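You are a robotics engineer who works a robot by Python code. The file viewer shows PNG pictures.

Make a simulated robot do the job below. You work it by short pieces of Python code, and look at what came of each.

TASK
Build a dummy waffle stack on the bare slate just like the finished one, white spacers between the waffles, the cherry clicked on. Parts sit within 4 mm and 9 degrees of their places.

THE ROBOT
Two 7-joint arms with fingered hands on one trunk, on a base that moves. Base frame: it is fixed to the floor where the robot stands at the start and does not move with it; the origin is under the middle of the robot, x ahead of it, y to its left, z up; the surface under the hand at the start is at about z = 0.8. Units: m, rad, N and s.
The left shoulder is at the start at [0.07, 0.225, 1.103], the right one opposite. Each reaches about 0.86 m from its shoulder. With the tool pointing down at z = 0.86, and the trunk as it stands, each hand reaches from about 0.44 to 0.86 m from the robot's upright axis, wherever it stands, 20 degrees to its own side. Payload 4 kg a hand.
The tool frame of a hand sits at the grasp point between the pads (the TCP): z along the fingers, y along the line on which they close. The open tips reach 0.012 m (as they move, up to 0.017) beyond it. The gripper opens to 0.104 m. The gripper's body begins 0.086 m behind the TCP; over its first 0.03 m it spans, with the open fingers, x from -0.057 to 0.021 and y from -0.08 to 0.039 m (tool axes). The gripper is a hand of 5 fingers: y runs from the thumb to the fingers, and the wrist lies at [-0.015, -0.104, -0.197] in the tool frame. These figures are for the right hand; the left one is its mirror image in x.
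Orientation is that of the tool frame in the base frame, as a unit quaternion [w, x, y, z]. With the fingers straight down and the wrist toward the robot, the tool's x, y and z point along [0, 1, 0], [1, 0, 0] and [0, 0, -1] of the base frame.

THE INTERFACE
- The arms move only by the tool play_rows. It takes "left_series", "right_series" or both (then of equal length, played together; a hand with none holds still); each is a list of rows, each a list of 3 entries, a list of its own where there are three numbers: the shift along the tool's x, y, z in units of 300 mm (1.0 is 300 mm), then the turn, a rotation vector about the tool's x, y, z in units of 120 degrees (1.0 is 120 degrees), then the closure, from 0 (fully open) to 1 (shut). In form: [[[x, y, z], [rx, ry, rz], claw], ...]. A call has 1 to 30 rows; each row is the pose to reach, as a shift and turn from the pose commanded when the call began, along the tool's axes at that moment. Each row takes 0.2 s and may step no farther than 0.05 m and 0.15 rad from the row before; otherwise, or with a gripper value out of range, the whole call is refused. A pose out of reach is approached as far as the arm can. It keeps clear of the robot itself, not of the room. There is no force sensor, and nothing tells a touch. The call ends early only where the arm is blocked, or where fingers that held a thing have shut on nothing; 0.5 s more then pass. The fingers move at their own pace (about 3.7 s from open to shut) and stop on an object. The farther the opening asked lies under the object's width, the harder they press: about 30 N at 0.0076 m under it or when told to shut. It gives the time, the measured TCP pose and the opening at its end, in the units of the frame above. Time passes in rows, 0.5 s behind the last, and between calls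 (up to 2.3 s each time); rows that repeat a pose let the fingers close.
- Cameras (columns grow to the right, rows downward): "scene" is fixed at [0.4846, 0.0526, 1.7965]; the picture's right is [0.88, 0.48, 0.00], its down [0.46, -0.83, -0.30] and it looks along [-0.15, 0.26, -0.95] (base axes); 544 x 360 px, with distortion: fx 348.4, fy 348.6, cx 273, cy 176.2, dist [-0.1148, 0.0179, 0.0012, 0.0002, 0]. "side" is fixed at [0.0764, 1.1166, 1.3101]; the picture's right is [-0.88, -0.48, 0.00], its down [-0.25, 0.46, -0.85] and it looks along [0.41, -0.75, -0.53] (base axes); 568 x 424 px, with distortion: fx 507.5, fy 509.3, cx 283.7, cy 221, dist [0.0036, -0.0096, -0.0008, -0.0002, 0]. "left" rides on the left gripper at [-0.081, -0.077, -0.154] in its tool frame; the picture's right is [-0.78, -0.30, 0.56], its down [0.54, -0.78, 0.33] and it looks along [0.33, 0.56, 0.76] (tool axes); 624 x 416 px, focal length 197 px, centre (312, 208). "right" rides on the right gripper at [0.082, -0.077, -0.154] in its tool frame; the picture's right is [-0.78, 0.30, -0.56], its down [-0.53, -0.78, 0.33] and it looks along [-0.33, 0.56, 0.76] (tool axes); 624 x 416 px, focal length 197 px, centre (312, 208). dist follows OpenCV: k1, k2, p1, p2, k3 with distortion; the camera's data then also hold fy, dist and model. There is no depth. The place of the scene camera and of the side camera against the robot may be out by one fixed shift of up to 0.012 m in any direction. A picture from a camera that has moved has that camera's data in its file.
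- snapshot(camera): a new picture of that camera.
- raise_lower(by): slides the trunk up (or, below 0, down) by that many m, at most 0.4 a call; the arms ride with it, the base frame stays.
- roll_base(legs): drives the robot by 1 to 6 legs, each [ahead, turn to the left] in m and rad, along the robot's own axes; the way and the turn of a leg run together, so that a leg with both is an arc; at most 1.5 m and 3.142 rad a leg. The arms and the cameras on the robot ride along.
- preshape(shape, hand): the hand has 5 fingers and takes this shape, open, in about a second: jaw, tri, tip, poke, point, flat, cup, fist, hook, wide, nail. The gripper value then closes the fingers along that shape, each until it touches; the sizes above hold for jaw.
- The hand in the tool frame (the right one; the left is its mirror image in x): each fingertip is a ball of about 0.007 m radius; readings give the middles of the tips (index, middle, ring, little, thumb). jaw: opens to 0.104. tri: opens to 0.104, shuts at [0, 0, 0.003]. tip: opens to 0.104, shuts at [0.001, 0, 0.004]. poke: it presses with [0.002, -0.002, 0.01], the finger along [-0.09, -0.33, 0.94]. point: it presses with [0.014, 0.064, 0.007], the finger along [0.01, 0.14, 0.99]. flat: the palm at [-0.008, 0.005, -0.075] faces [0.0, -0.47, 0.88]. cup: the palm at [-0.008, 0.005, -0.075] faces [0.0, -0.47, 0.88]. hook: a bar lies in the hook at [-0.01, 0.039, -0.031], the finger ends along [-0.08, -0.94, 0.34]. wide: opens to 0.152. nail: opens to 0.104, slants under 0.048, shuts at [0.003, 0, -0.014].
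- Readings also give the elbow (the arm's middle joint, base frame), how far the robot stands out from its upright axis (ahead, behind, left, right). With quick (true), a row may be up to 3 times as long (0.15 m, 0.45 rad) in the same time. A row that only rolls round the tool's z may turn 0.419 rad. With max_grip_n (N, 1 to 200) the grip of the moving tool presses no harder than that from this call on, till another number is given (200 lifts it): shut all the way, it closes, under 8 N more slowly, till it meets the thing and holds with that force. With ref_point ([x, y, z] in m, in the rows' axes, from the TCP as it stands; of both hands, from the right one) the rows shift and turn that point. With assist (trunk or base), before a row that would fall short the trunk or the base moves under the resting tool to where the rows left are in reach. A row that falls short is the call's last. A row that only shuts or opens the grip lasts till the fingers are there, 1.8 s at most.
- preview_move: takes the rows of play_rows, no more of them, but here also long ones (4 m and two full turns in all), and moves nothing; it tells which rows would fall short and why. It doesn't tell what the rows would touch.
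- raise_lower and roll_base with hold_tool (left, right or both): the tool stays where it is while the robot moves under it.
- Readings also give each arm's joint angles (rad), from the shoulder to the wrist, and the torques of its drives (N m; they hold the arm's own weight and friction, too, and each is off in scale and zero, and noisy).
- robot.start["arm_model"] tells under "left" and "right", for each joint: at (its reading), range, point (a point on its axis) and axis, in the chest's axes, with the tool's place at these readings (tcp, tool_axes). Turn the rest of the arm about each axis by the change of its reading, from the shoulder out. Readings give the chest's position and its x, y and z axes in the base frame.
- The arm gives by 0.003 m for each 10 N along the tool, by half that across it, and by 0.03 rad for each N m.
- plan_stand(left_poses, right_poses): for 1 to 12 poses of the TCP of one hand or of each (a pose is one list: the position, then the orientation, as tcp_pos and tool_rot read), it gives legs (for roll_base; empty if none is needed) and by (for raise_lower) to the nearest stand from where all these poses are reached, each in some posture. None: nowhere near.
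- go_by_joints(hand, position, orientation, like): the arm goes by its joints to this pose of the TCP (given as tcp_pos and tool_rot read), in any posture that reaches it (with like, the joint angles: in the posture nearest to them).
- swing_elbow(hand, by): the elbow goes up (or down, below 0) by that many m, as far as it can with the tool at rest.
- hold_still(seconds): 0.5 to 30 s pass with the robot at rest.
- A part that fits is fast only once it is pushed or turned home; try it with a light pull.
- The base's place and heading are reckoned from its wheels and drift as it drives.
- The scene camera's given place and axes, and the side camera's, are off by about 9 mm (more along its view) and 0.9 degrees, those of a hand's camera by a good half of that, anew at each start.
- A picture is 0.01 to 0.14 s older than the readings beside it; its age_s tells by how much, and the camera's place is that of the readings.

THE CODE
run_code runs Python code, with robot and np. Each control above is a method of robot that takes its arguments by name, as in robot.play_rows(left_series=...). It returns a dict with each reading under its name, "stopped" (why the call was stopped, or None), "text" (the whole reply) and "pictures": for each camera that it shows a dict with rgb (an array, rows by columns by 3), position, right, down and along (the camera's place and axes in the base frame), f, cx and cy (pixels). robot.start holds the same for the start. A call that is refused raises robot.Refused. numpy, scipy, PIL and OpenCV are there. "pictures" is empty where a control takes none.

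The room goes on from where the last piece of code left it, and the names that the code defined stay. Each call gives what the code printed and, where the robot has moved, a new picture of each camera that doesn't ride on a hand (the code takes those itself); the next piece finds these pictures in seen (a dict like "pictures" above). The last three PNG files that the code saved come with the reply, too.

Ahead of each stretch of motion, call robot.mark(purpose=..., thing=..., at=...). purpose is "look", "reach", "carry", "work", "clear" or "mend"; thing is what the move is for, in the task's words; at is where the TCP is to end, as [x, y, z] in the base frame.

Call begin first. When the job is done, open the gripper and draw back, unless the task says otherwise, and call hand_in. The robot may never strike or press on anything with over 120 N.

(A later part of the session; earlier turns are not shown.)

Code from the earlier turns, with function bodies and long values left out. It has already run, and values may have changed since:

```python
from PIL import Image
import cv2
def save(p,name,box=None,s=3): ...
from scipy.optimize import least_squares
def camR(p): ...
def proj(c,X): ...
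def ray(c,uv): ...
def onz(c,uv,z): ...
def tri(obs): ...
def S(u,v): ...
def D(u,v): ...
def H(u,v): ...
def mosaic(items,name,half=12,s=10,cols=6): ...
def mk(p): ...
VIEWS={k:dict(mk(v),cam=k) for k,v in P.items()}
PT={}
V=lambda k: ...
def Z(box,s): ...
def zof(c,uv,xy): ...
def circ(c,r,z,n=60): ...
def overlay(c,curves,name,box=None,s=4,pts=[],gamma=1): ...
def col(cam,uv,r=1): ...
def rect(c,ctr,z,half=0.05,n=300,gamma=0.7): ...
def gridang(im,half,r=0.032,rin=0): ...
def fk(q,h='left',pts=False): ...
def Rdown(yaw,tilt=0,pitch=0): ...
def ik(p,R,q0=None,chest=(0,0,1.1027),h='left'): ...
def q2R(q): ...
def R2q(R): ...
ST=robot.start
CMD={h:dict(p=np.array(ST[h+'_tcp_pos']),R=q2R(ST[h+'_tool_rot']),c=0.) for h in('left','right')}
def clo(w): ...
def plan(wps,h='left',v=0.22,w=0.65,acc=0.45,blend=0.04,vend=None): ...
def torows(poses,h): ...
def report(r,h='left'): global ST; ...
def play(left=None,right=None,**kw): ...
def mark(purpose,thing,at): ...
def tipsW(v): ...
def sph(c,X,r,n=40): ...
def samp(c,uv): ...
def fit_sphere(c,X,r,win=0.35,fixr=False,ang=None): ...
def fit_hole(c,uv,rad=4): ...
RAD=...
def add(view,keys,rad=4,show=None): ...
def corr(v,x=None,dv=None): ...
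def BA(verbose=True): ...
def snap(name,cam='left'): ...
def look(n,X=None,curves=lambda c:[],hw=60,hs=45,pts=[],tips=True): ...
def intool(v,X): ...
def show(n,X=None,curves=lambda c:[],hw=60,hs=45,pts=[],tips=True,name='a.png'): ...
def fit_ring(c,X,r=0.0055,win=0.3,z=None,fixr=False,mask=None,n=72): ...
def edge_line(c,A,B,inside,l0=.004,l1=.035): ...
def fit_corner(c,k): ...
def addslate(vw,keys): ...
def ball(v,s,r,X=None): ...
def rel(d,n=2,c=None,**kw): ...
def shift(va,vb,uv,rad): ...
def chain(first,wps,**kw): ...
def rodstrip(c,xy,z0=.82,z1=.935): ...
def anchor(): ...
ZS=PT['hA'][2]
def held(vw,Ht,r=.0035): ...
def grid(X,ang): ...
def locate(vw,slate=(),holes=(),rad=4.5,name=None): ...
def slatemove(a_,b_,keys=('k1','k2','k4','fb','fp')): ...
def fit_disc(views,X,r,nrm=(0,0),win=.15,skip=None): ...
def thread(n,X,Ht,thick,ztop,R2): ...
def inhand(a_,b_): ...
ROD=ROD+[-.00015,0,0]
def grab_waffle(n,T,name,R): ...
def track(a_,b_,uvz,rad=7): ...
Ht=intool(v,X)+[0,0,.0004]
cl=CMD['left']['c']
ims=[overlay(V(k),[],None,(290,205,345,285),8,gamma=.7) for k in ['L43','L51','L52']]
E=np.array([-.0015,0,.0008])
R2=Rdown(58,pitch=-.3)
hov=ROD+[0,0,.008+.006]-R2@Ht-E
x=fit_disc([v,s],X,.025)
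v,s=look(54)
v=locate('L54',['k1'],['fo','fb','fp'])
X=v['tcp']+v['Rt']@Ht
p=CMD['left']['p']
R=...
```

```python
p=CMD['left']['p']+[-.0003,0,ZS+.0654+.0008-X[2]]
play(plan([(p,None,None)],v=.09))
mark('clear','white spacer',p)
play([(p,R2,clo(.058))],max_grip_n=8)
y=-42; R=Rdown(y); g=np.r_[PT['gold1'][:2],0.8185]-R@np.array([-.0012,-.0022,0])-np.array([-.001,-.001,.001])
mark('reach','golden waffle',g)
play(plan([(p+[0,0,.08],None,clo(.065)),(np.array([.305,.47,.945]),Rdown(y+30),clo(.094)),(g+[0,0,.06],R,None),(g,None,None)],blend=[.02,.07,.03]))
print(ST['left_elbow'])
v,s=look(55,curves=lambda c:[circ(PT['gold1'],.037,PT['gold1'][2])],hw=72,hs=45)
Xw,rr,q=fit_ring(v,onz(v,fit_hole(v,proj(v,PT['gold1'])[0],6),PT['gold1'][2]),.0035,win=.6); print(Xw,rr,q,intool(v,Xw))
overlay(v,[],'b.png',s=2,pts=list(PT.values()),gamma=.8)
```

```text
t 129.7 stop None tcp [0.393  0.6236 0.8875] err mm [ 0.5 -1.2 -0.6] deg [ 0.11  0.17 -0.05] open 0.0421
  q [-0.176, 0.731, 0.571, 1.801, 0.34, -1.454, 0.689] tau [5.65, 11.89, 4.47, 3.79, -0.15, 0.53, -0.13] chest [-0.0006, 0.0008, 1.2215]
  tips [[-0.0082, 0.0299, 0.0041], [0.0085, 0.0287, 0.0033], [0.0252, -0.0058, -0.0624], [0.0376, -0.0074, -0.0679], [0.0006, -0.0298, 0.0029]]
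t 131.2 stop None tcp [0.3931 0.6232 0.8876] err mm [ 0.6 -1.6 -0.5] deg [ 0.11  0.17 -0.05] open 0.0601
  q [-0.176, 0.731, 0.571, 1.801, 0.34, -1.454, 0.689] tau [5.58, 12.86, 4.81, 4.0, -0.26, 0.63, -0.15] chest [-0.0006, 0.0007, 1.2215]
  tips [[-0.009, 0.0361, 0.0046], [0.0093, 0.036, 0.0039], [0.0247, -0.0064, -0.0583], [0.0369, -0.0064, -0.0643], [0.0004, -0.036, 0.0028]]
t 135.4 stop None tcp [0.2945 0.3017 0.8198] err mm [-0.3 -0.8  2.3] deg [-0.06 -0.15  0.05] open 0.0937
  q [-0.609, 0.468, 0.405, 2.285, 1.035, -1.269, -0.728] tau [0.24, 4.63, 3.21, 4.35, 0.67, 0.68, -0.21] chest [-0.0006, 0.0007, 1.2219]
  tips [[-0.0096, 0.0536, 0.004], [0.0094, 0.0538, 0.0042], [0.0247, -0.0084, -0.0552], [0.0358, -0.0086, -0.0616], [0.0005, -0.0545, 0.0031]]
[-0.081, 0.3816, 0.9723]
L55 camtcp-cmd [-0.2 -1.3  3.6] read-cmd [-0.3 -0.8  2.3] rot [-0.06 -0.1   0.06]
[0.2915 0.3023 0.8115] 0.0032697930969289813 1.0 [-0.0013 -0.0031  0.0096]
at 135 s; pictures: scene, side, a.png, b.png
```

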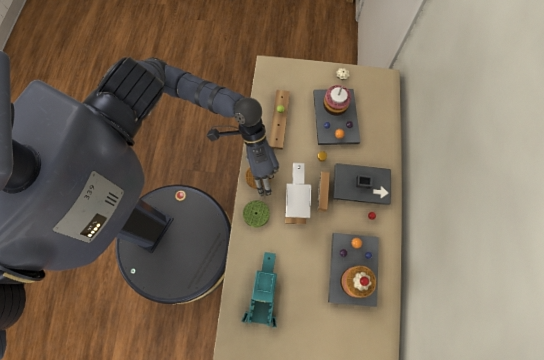

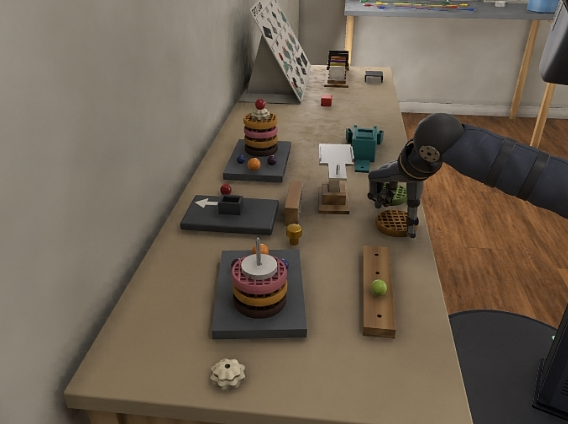

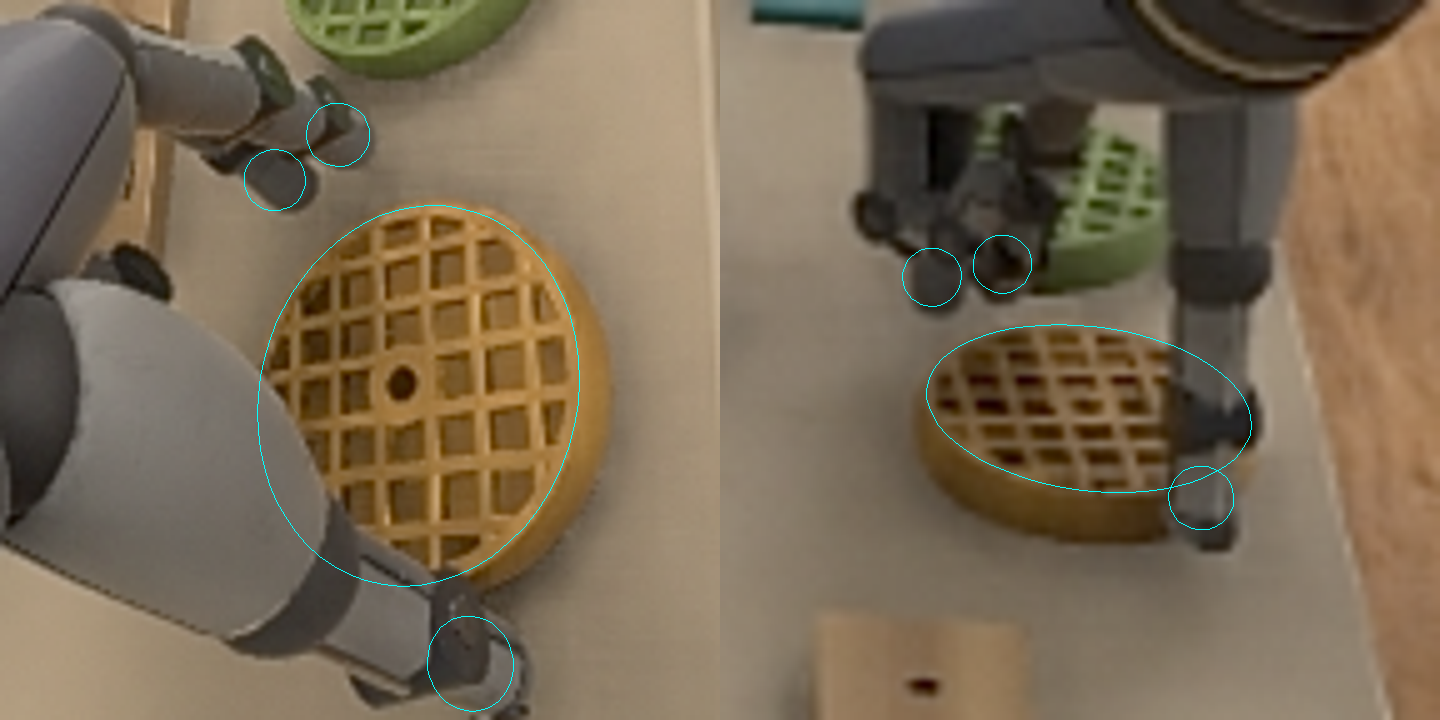

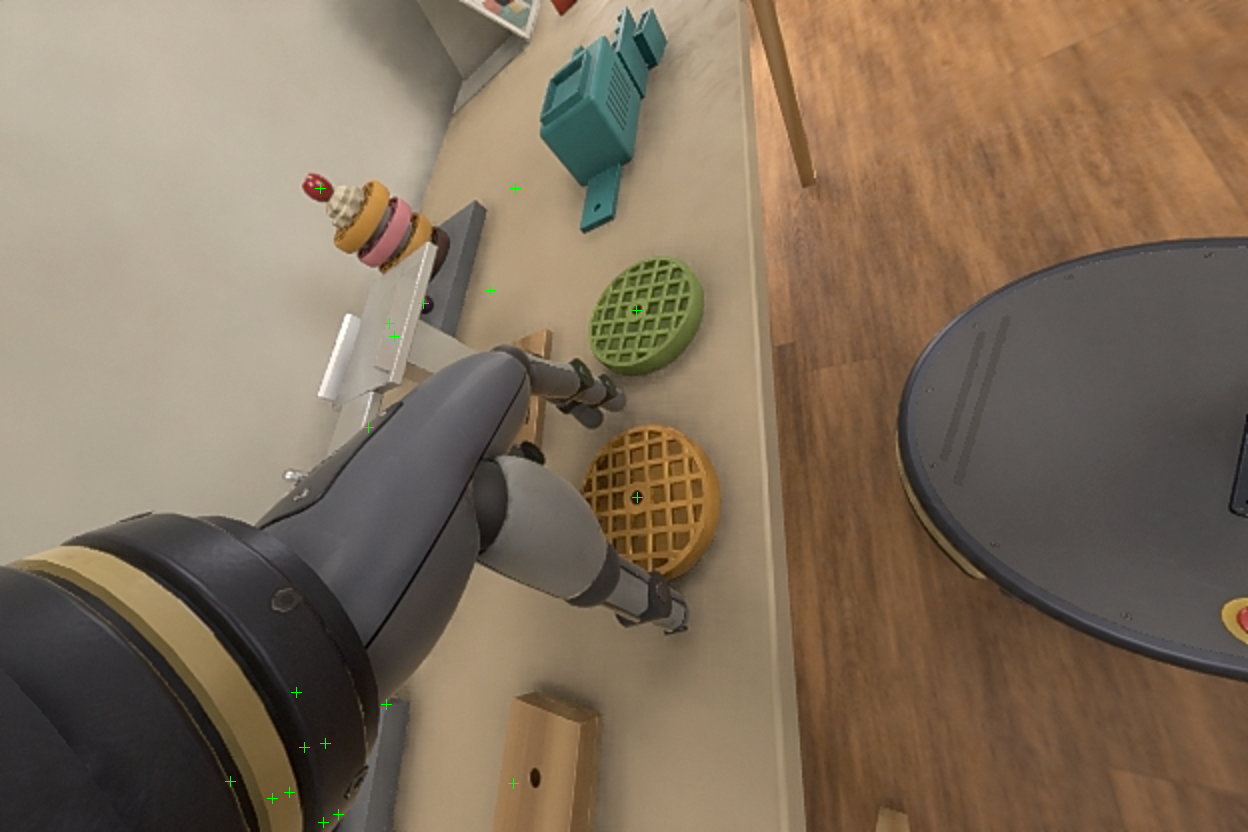

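```python
v=locate('L55',[],['gold1','green','mcherry']); Xw,rr,q=fit_ring(v,PT['gold1'],.0035,win=.6); T=intool(v,Xw); ga=gridang(rect(v,Xw,Xw[2]),.05,r=.028); print(T,ga)
Ht=grab_waffle(55,T,'golden waffle',R); p=CMD['left']['p']
R2=Rdown(-42+90+30.7-ga[0]); E=np.array([-.0013,.0003,.0003])
hov=ROD+[0,0,.014+.006]-R2@Ht-E
mark('carry','golden waffle',np.r_[hov[:2],.898])
play(plan([(p+[0,0,.06],None,None),(np.array([.305,.47,.955]),Rdown(-12),None),(hov+[0,0,.022],R2,None),(hov,None,None)],blend=[.03,.07,.018]))
v,s=look(56); v=locate('L56',['k1','k2'],['fo','fb']); X=held('L56',Ht)
show(56,curves=lambda c:[circ(X,.037,X[2]),circ(X,.0035,X[2]),circ(ROD,.025,ZS+.0654)]+grid(X,30.7),hw=72,hs=36,tips=False)
```

```text
L55 dv [ 0.5 -0.1 -1.   0.3  0.5 -0.5] tcp-cmd [ 0.3 -1.4  2.6] {'gold1': [-0.0, 0.0], 'green': [-0.1, -0.0], 'mcherry': [0.2, -0.1]}
[-0.0018 -0.0035  0.0086] (29, np.float64(0.011))
t 136.7 stop None tcp [0.2937 0.304  0.8141] err mm [0.3 1.1 2.5] deg [-0.06 -0.15  0.01] open 0.0769
  q [-0.616, 0.461, 0.401, 2.271, 1.033, -1.253, -0.745] tau [0.46, 4.98, 3.41, 4.31, 0.75, 0.65, -0.13] chest [-0.0006, 0.0006, 1.2219]
  tips [[-0.0095, 0.0424, 0.0049], [0.0089, 0.0439, 0.0026], [0.0254, -0.0064, -0.0596], [0.0368, -0.0068, -0.0654], [0.0, -0.0437, 0.004]]
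L55g camtcp-cmd [-1.  -0.6  2.2] read-cmd [0.3 1.1 2.5] rot [-0.08 -0.01  0.24]
Ht [-0.0011 -0.0002  0.0027] 0.003241053044593634 1.0
t 140.5 stop None tcp [0.3929 0.6257 0.9487] err mm [-0.3  0.9  1.2] deg [-0.22  0.08 -0.09] open 0.0763
  q [-0.215, 0.859, 0.661, 1.845, 0.55, -1.506, 0.583] tau [5.1, 13.41, 5.61, 3.52, -0.26, 0.83, -0.19] chest [-0.0006, 0.0008, 1.2218]
  tips [[-0.0095, 0.0424, 0.0049], [0.0088, 0.0435, 0.0043], [0.0257, -0.0047, -0.0661], [0.0363, -0.0048, -0.0706], [0.0, -0.0437, 0.004]]
L56 camtcp-cmd [-0.2  0.2 -0.1] read-cmd [-0.3  0.9  1.2] rot [-0.21  0.11  0.01]
L56 dv [-0.6  0.3  3.2 -0.3  0.2 -0.1] tcp-cmd [-0.8  0.5  3.1] {'k1': [-0.1, 0.2], 'k2': [0.3, 0.5], 'fo': [0.0, -0.2], 'fb': [-0.3, -1.0]}
hole r 3.39 q 1.0 slip [-0.2 -0.5  0. ] to rod top [ 0.4 -0.3 22.8] tcp-cmd [-0.8  0.5  3.1]
at 141 s; pictures: scene, side, a.png
```

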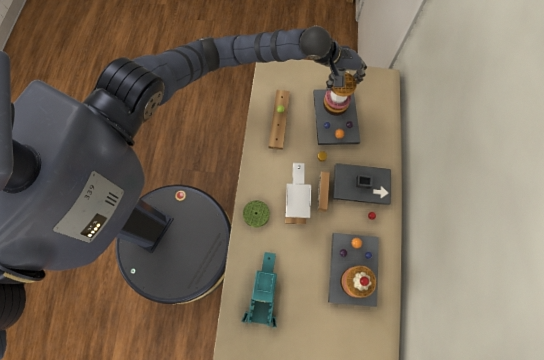

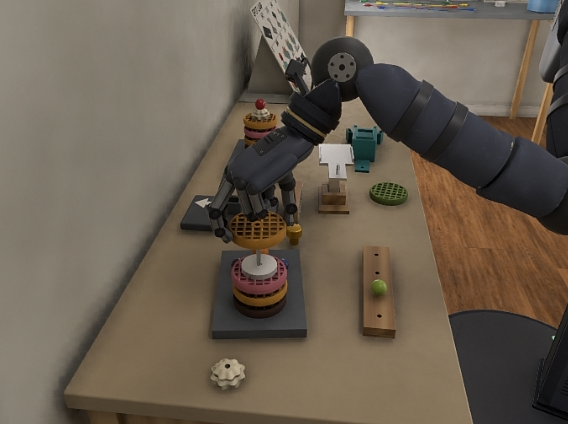

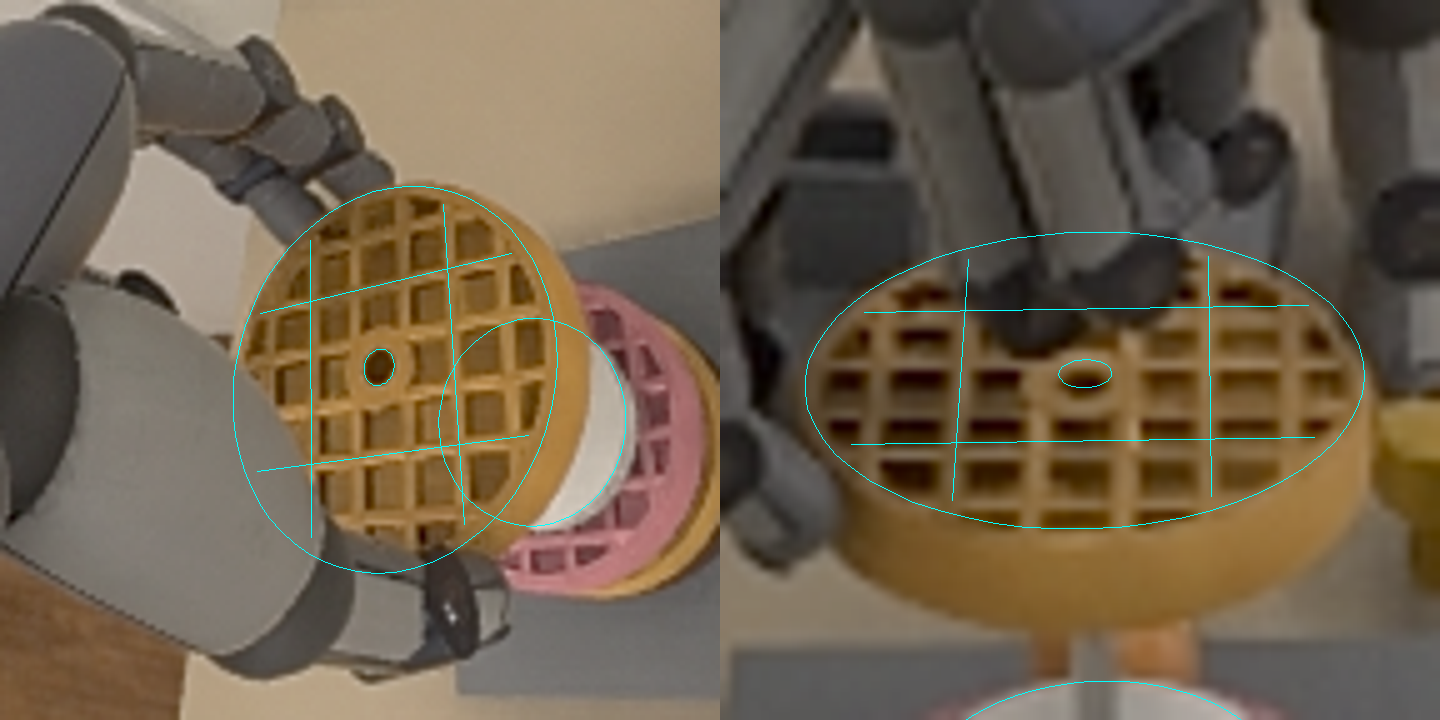

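```python
VIEWS['L56']['dv']=np.zeros(6); v=locate('L56',['k1','k2','k3'],['fo'],name='c.png'); X=held('L56',Ht)
Xs=tri([(v,proj(v,X)[0]),(s,fit_hole(s,proj(s,X)[0],2.6))]); print((Xs-ROD)*1000,proj(s,Xs)-fit_hole(s,proj(s,X)[0],2.6))
show(56,curves=lambda c:[circ(X,.037,X[2]),circ(X,.0035,X[2]),circ(ROD,.025,ZS+.0654)]+grid(X,30.7),hw=72,hs=36,tips=False)
overlay(v,[],'b.png',s=2,pts=[PT[k] for k in ['k1','k2','k3','fo','fb','fp']],gamma=.8)
```

```text
L56 dv [-0.8  0.3  5.3  0.1  0.6 -1.3] tcp-cmd [-0.9  0.5  5.2] {'k1': [-0.1, 0.5], 'k2': [0.1, 0.1], 'k3': [-4.6, -0.4], 'fo': [0.1, -0.2]}
hole r 3.39 q 1.0 slip [-0.2 -0.5  0. ] to rod top [ 0.2 -0.3 24.9] tcp-cmd [-0.9  0.5  5.2]
[-0.18    1.0475 22.8265] [[-0.1701 -0.0387]]
at 141 s; pictures: c.png, a.png, b.png
```

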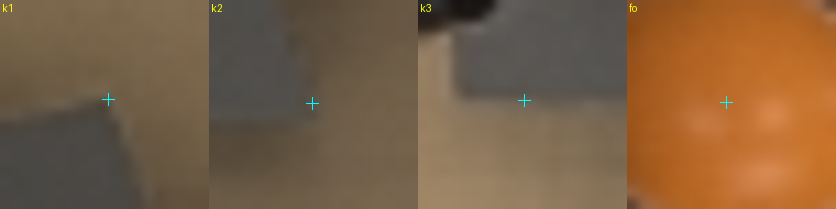

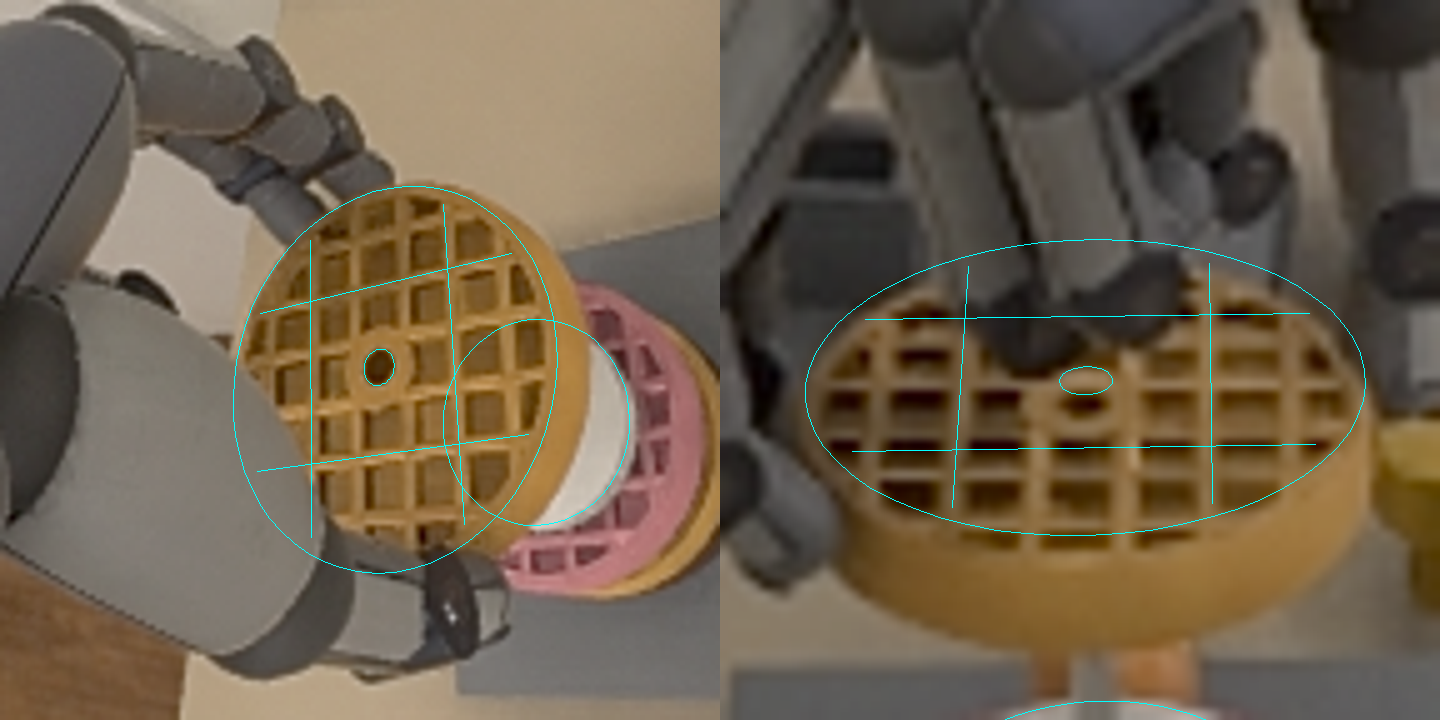

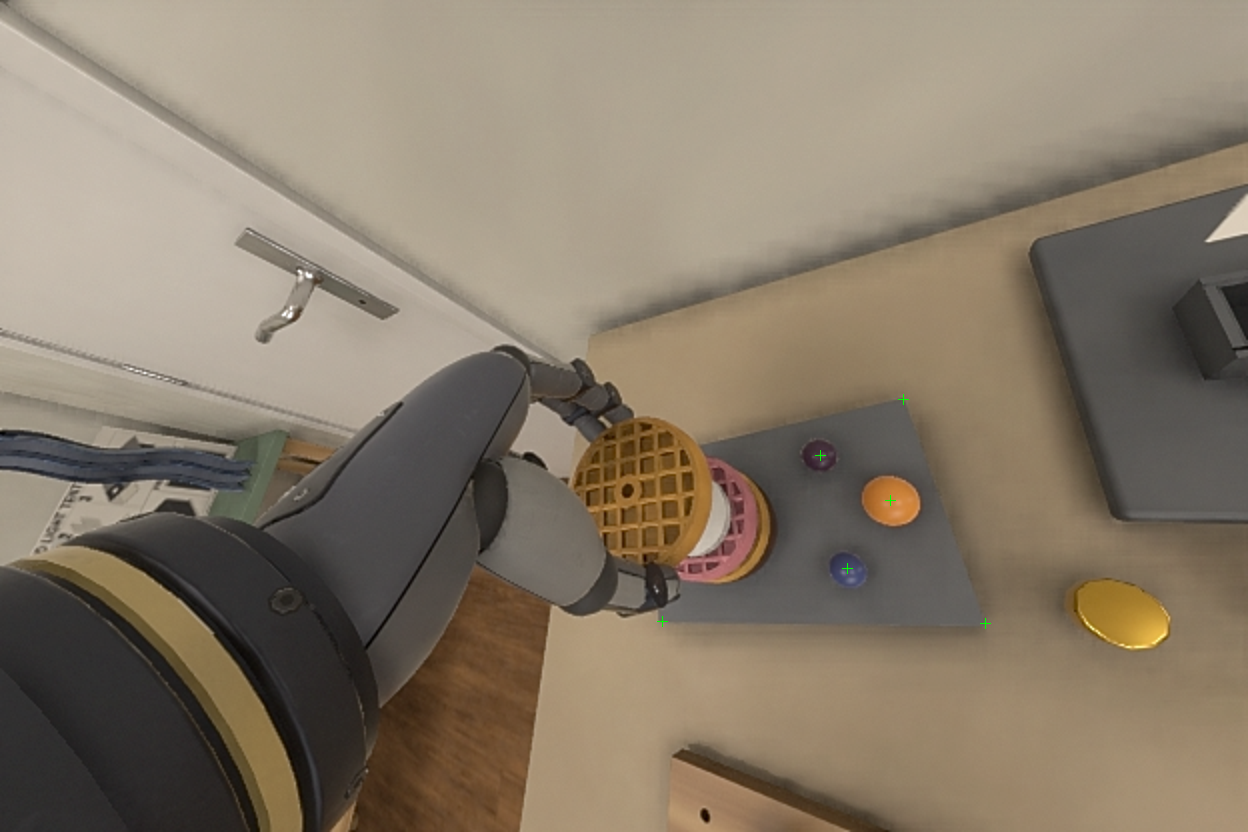

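```python
def solve(vw,o):
    X=np.array([PT[k] for k in o]); uv=np.array(list(o.values()))
    f=least_squares(lambda d:np.r_[((proj(corr(VIEWS[vw],None,d),X)-uv)/.25).ravel(),d[:3]/.0013,d[3:]/.0012],np.zeros(6),x_scale=.001,loss='soft_l1',f_scale=1.5)
    VIEWS[vw]['dv']=f.x; c=V(vw); print(vw,'tcp-cmd',((c['tcp']-c['cmd'])*1000).round(1),{k:(proj(c,PT[k])[0]-o[k]).round(1).tolist() for k in o}); return c
o=dict(VIEWS['L56']['obs']); o['k3']=o['k3']+[-6.5,0]; o['k2']=o['k2']+[.3,1.9]; o['k1']=o['k1']+[-.1,.3]
for k in ['fb','fp']: o[k]=fit_sphere(v,PT[k],RAD[k],fixr=True)[0]
v=solve('L56',o); X=held('L56',Ht)
us=fit_hole(s,proj(s,X)[0],2.6); Xs=tri([(v,proj(v,X)[0]),(s,us)]); print((Xs-ROD)*1000,proj(s,Xs)-us)
show(56,curves=lambda c:[circ(X,.037,X[2]),circ(X,.0035,X[2]),circ(ROD,.025,ZS+.0654)]+grid(X,30.7),hw=72,hs=36,tips=False)
```

```text
L56 tcp-cmd [-0.   0.7  0.7] {'k1': [0.1, -0.1], 'k2': [0.2, -0.1], 'k3': [0.2, 0.4], 'fo': [-0.1, 0.2], 'fb': [-0.6, -0.3], 'fp': [-0.0, 0.0]}
hole r 3.39 q 1.0 slip [-0.2 -0.5  0. ] to rod top [ 1.1 -0.1 20.4] tcp-cmd [-0.   0.7  0.7]
[ 0.983  -0.5731 20.937 ] [[-0.1297 -0.0294]]
at 141 s; pictures: a.png
```

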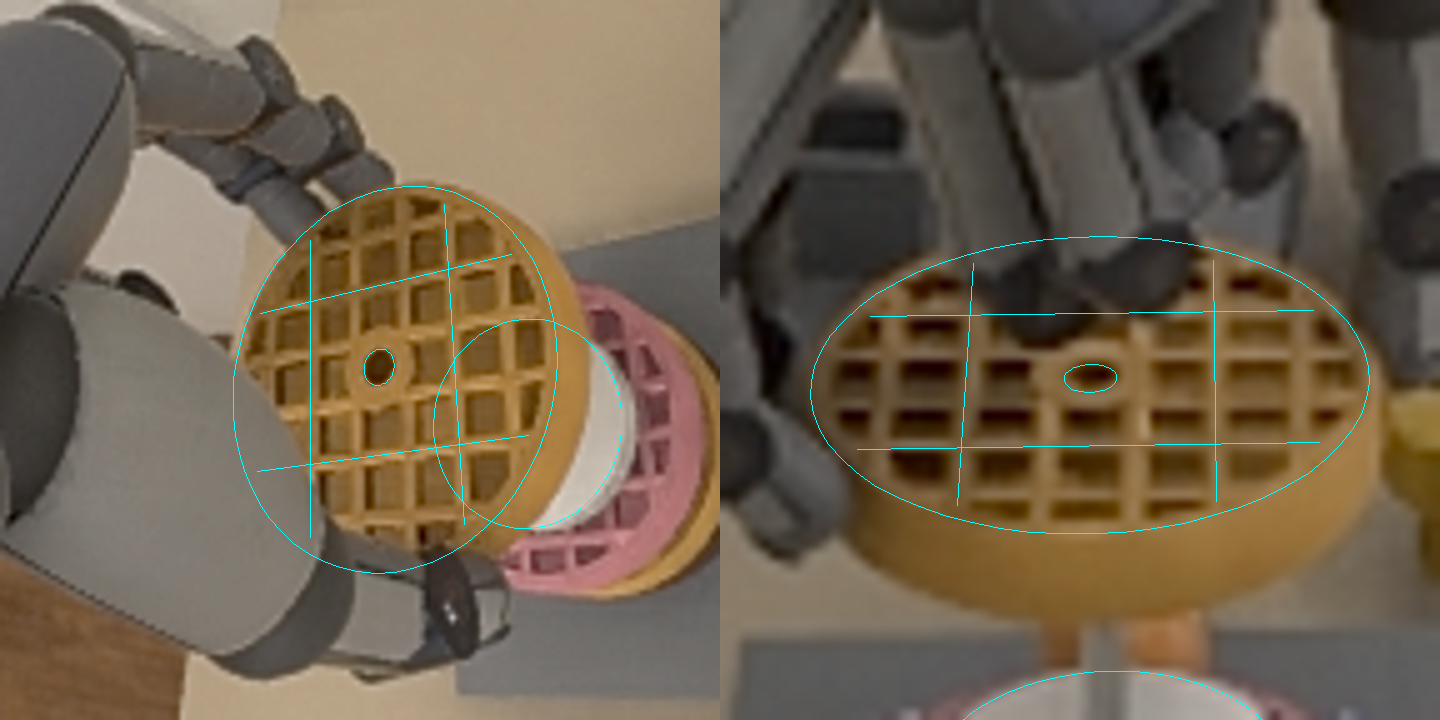

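```python
thread(56,(X+Xs)/2,Ht,.014,ZS+.0794,R2)
v,s=look(57); v=locate('L57',[],['fo','fb','fp']); X=v['tcp']+v['Rt']@Ht; print(X)
show(57,curves=lambda c:[circ(X,.037,X[2])],hw=72,hs=45,tips=False)
cr=PT['cream']; print(cr)
rows=[]
for z in (.8055,.8125):
    r_=[]
    for k in ['S55','T40','L23','L28','L18']:
        im=rect(V(k),cr,z,half=.028,n=280,gamma=1.3).copy()
        for rr in (.021,.017): cv2.circle(im,(140,140),int(rr/.028*140),(0,255,255),1)
        r_.append(im)
    rows.append(np.hstack(r_))
r_=[]
for k in ['T40','left','right','L50','scene']:
    im=rect(V(k),PT['mcherry'],.903,half=.028,n=280,gamma=1.0).copy(); cv2.circle(im,(140,140),int(.021/.028*140),(0,255,255),1); r_.append(im)
rows.append(np.hstack(r_))
Image.fromarray(np.vstack(rows)).save('b.png')
def elev(c,xy,z0,z1,half=.028,n=420):
    d=np.r_[xy[:2]-c['t'][:2],0]; d/=np.linalg.norm(d); nn=np.array([d[1],-d[0],0]); o=np.linspace(-half,half,n); zs=np.arange(z1,z0,-(o[1]-o[0]))
    X=np.r_[xy[:2],0]+o[None,:,None]*nn+zs[:,None,None]*np.array([0,0,1.]); return np.clip(samp(c,proj(c,X.reshape(-1,3)).reshape(len(zs),len(o),2)),0,255).astype(np.uint8)
ims=[elev(V('L50'),PT['mcherry'],.885,.945),elev(V('L55'),PT['mcherry'],.885,.945),elev(V('L1'),PT['cherry'],.7875,.8475)]
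n=min(len(i) for i in ims); im=np.hstack([i[:n] for i in ims]).copy(); im[::75,::3]=(0,255,255); Image.fromarray(im).save('c.png')
```

```text
t 141.6 stop None tcp [0.3926 0.6259 0.9325] err mm [0.5 0.7 0.7] deg [-0.07  0.15 -0.09] open 0.0763
  q [-0.229, 0.834, 0.654, 1.833, 0.531, -1.47, 0.576] tau [5.47, 14.06, 5.16, 3.14, -0.2, 0.86, -0.22] chest [-0.0006, 0.0008, 1.2218]
  tips [[-0.0095, 0.0424, 0.0049], [0.0088, 0.0435, 0.0043], [0.0257, -0.0047, -0.0661], [0.0363, -0.0048, -0.0706], [0.0, -0.0437, 0.004]]
L56t camtcp-cmd [-0.6 -0.2  0.6] read-cmd [0.5 0.7 0.7] rot [-0.17  0.1  -0.02]
in-hand shift [[0.04, 0.02], [0.02, -0.02], [0.02, 0.01]]
t 142.4 stop None tcp [0.3937 0.6259 0.8968] err mm [1.6 0.7 0.6] deg [-0.11  0.04 -0.2 ] open 0.0763
  q [-0.237, 0.785, 0.611, 1.794, 0.485, -1.386, 0.574] tau [4.47, 12.15, 4.8, 2.87, -0.24, 0.72, -0.15] chest [-0.0006, 0.0008, 1.2218]
  tips [[-0.0095, 0.0424, 0.0049], [0.0088, 0.0435, 0.0043], [0.0257, -0.0047, -0.0661], [0.0363, -0.0048, -0.0706], [0.0, -0.0437, 0.004]]
L57 camtcp-cmd [1.1 0.4 1.7] read-cmd [1.6 0.7 0.6] rot [-0.05 -0.03 -0.16]
L57 dv [-0.7  0.2 -0.   0.   0.1 -0.4] tcp-cmd [0.5 0.6 1.7] {'fo': [0.2, 0.1], 'fb': [-0.3, -0.1], 'fp': [0.0, 0.0]}
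[0.3933 0.6249 0.8952]
[0.3627 0.7515 0.8172]
at 142 s; pictures: scene, side, a.png, b.png, c.png
```

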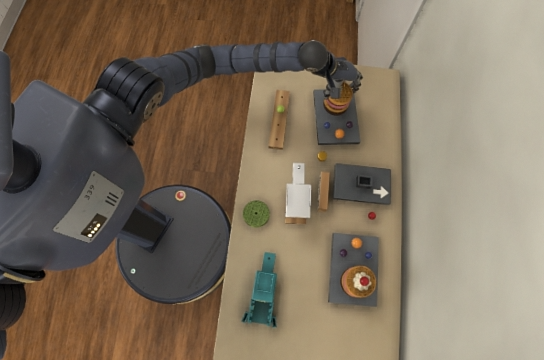

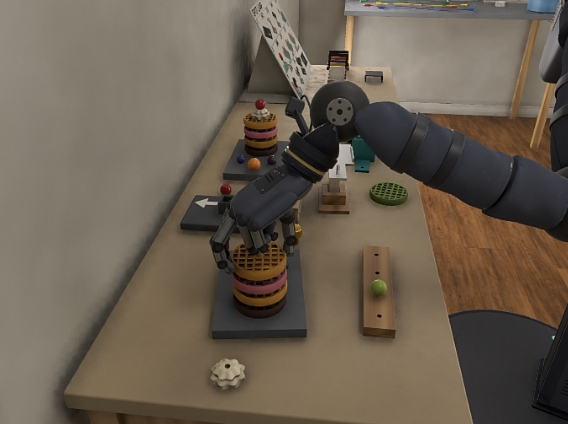

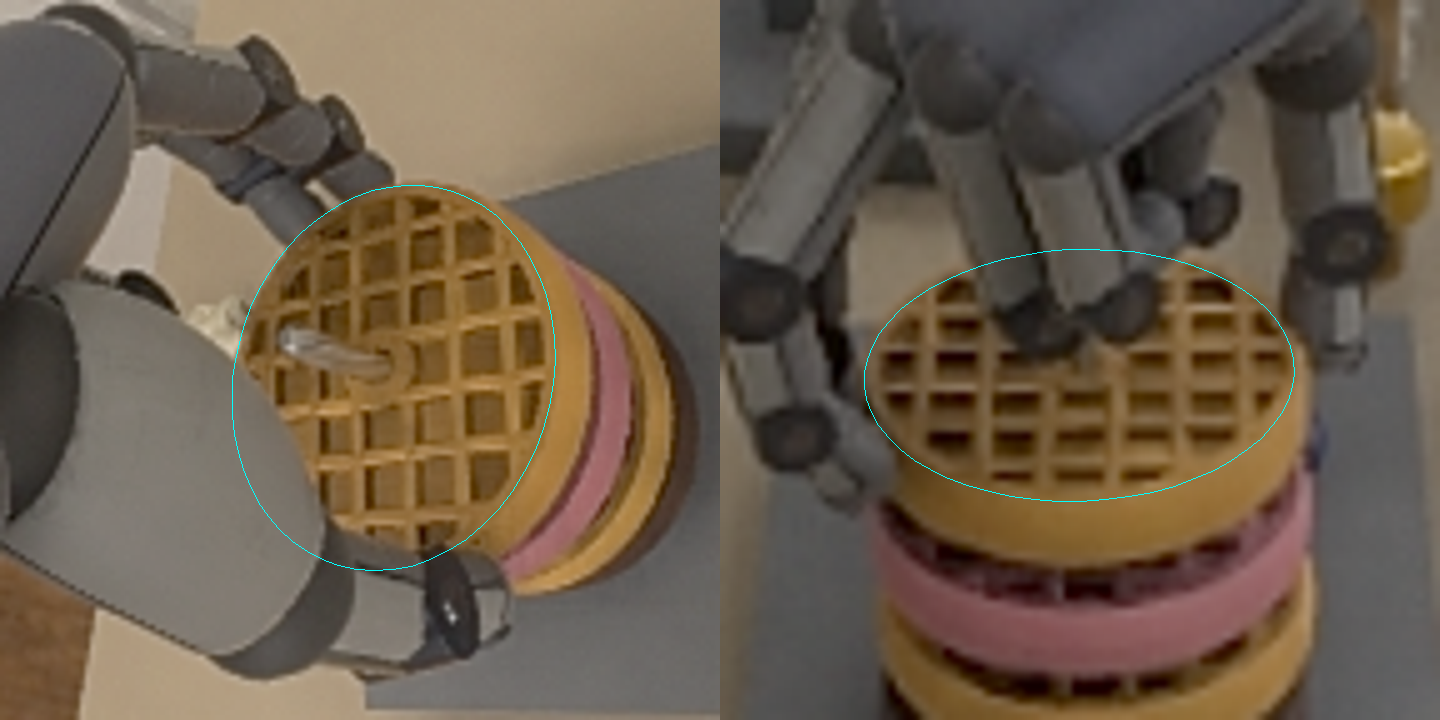

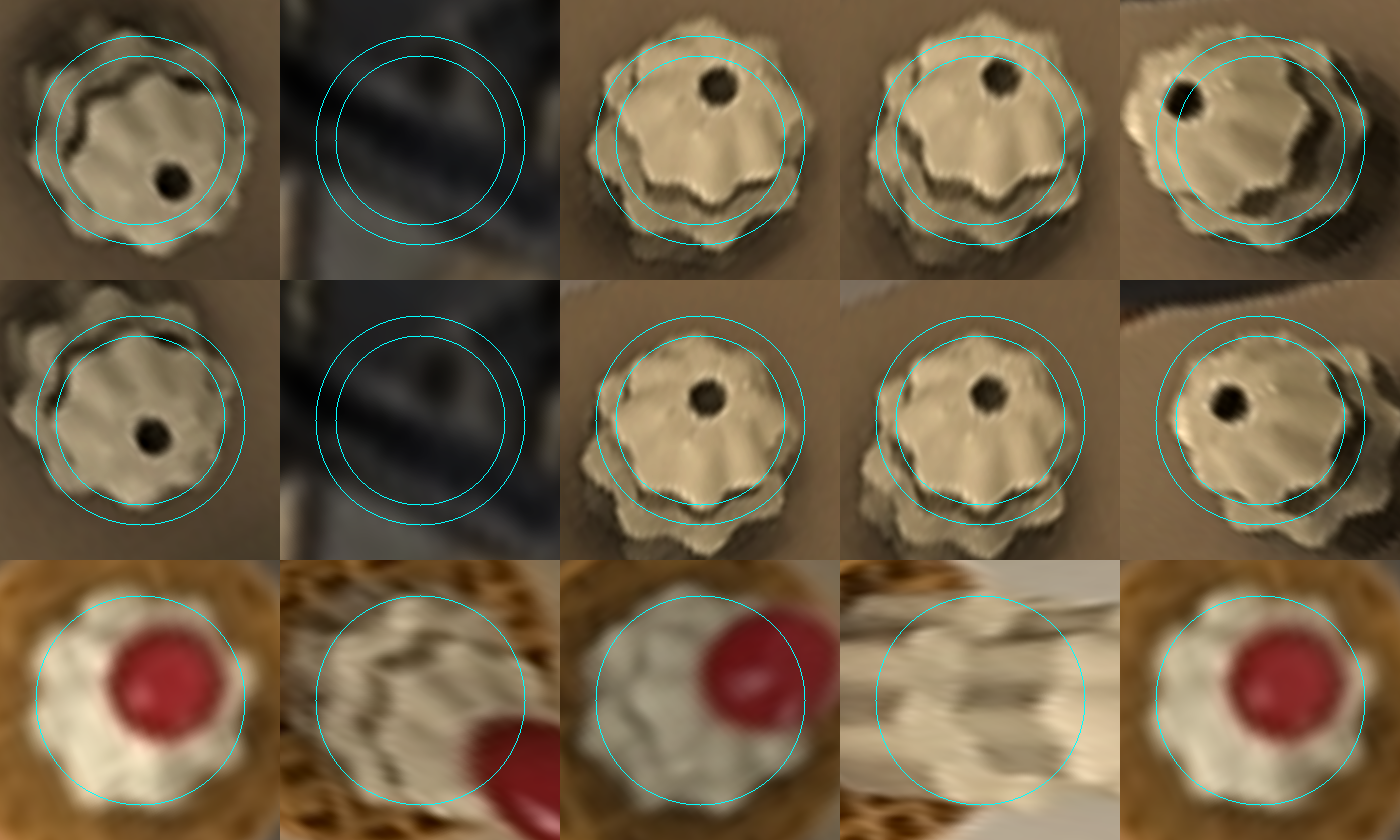

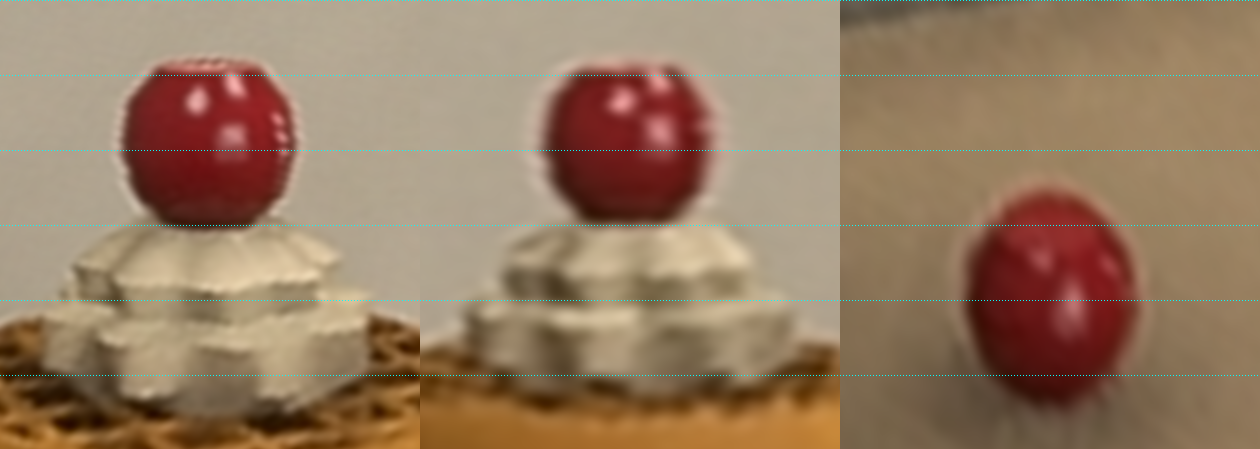

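```python
p=CMD['left']['p']
mark('clear','golden waffle',p)
play([(p,R2,clo(.086))])
R=Rdown(31,pitch=-.3); g=np.r_[PT['cream'][:2],0.815]-R@np.array([-.0012,-.002,0])-np.array([-.0005,.0005,.001])
mark('reach','cream',g)
play(plan([(p+[0,0,.06],None,None),(g+[0,0,.135],R,clo(.06)),(g,None,None)],blend=[.022,.06]))
v,s=look(58,curves=lambda c:[circ(PT['cream'],.022,.806)],hw=60,hs=60)
v=locate('L58',['k3','k4'],['cream'],name='c.png'); print(v['tcp'],intool(v,PT['cream']))
overlay(v,[],'b.png',s=2,pts=[PT[k] for k in ['k3','k4','cream']]+[ROD],gamma=.8)
```

```text
t 143.7 stop None tcp [0.3938 0.6255 0.8959] err mm [ 1.7  0.3 -0.3] deg [-0.11  0.04 -0.2 ] open 0.0883
  q [-0.239, 0.784, 0.611, 1.792, 0.485, -1.384, 0.574] tau [5.43, 13.55, 5.46, 3.67, -0.16, 0.67, -0.13] chest [-0.0006, 0.0007, 1.2217]
  tips [[-0.0091, 0.05, 0.0052], [0.0086, 0.0503, 0.0043], [0.0248, -0.006, -0.0589], [0.0369, -0.0076, -0.0642], [-0.0001, -0.051, 0.0045]]
t 146.4 stop None tcp [0.3656 0.7518 0.8149] err mm [ 1.3 -1.2  0.9] deg [-0.02 -0.21  0.18] open 0.06
  q [-0.133, 0.85, 0.688, 1.108, 0.904, -0.979, -0.3] tau [5.55, 17.05, 4.18, 4.37, 0.38, 0.84, -0.09] chest [-0.0005, 0.0008, 1.2218]
  tips [[-0.009, 0.0377, 0.0044], [0.0094, 0.038, 0.0035], [0.026, -0.0071, -0.0547], [0.0373, -0.0085, -0.0614], [0.0003, -0.0382, 0.0033]]
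L58 camtcp-cmd [0.3 0.2 0.3] read-cmd [ 1.3 -1.2  0.9] rot [-0.09 -0.16  0.18]
L58 dv [ 0.  -1.1 -0.3 -0.   0.   0.1] tcp-cmd [ 0.3 -0.9 -0. ] {'k3': [0.0, 0.0], 'k4': [-0.1, 0.1], 'cream': [0.1, -0.1]}
[0.3646 0.7521 0.814 ] [ 0.0004 -0.002  -0.0032]
at 146 s; pictures: scene, side, a.png, c.png, b.png
```

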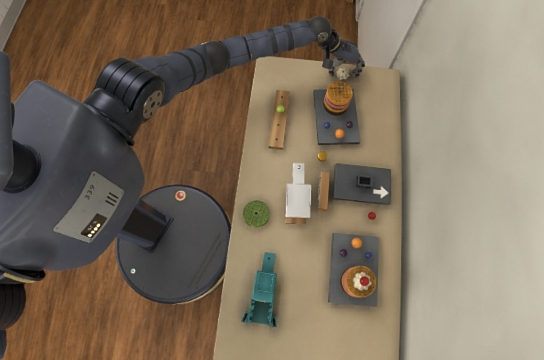

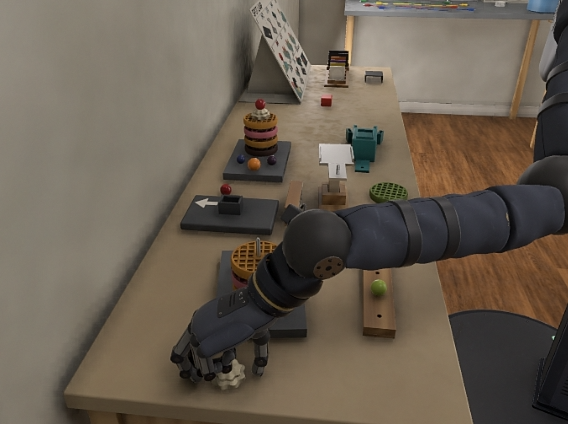

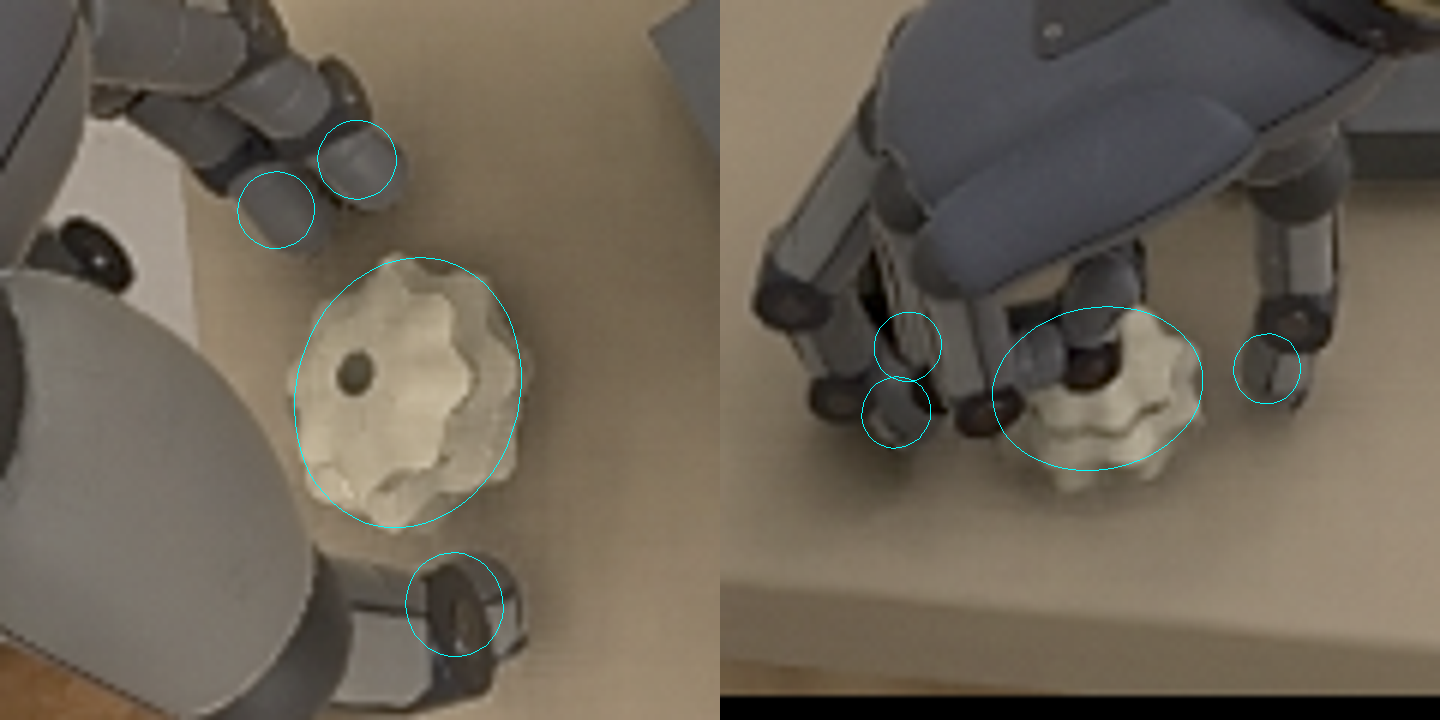

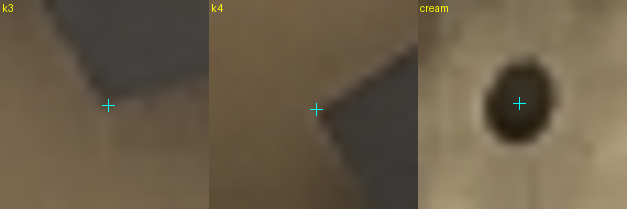

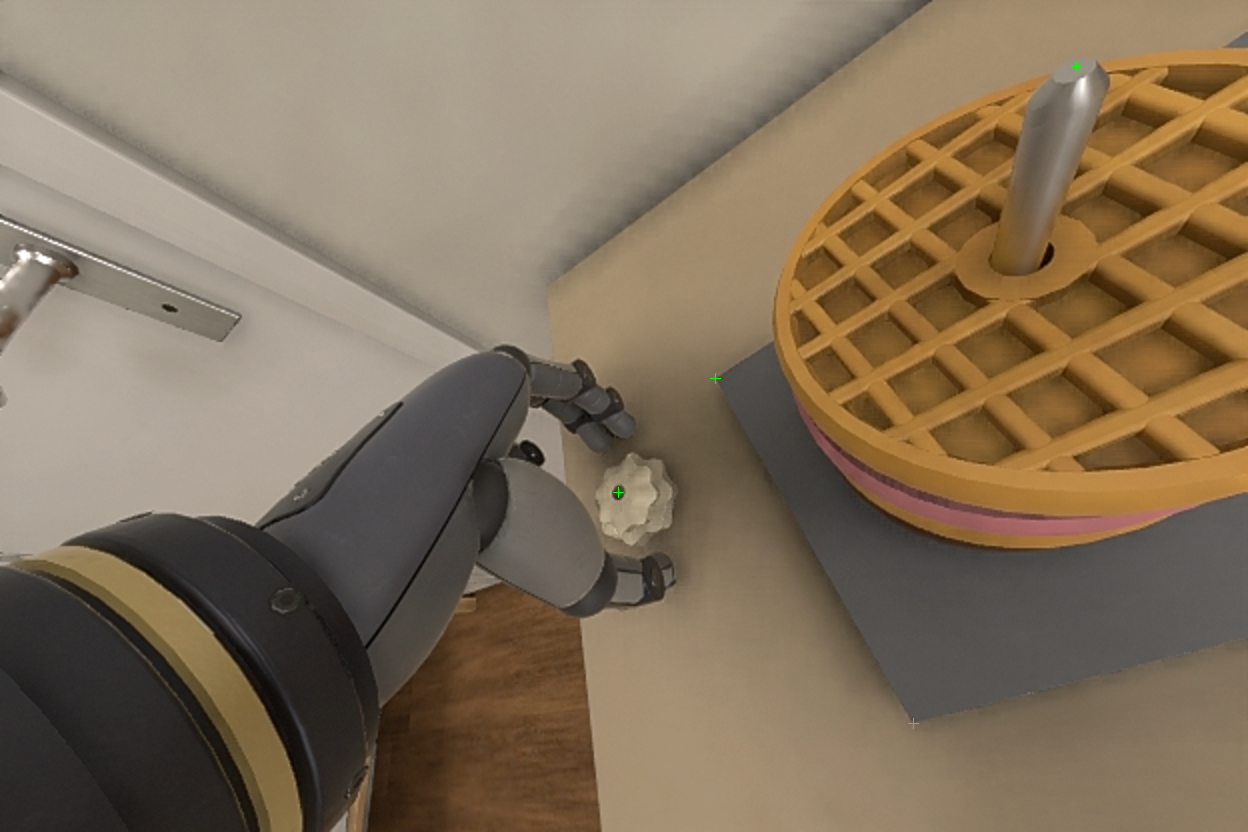

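```python
T=intool(v,PT['cream']); d=T-np.array([-.0011,-.0016,-.0060]); p=CMD['left']['p']+R@d
mark('reach','cream',p)
play([(p,R,clo(.054)),(p,R,clo(.032))],max_grip_n=4)
v,s=look(59); v=locate('L59',['k3','k4'],[]); X,rr,q=fit_ring(v,onz(v,fit_hole(v,proj(v,PT['cream'])[0],7),PT['cream'][2]),.0035,win=.5); print(v['tcp'],X,intool(v,X),rr); Ht=intool(v,X)
show(59,curves=lambda c:[circ(X,.022,.806)],hw=45,hs=45,tips=False)
```

```text
t 147.8 stop None tcp [0.3642 0.754  0.8111] err mm [ 1.  -0.2 -0.1] deg [ 0.03 -0.11  0.18] open 0.0385
  q [-0.133, 0.848, 0.688, 1.098, 0.908, -0.974, -0.309] tau [4.36, 16.0, 4.29, 3.87, 0.46, 0.64, -0.13] chest [-0.0007, 0.0005, 1.2218]
  tips [[-0.0089, 0.0264, 0.0046], [0.009, 0.0257, 0.0028], [0.0254, -0.0073, -0.0611], [0.0366, -0.0065, -0.0669], [0.0003, -0.026, 0.0035]]
L59 camtcp-cmd [-0.2 -0.5  0.3] read-cmd [ 1.  -0.2 -0.1] rot [-0.08 -0.07  0.21]
L59 dv [ 0.5 -0.6  0.4  0.  -0.   0.3] tcp-cmd [ 0.3 -1.1  0.7] {'k3': [0.1, -0.0], 'k4': [-0.1, 0.0]}
[0.3635 0.7531 0.812 ] [0.3646 0.7522 0.8172] [-0.0013  0.0005 -0.0052] 0.0035926884071738005
at 148 s; pictures: scene, side, a.png
```

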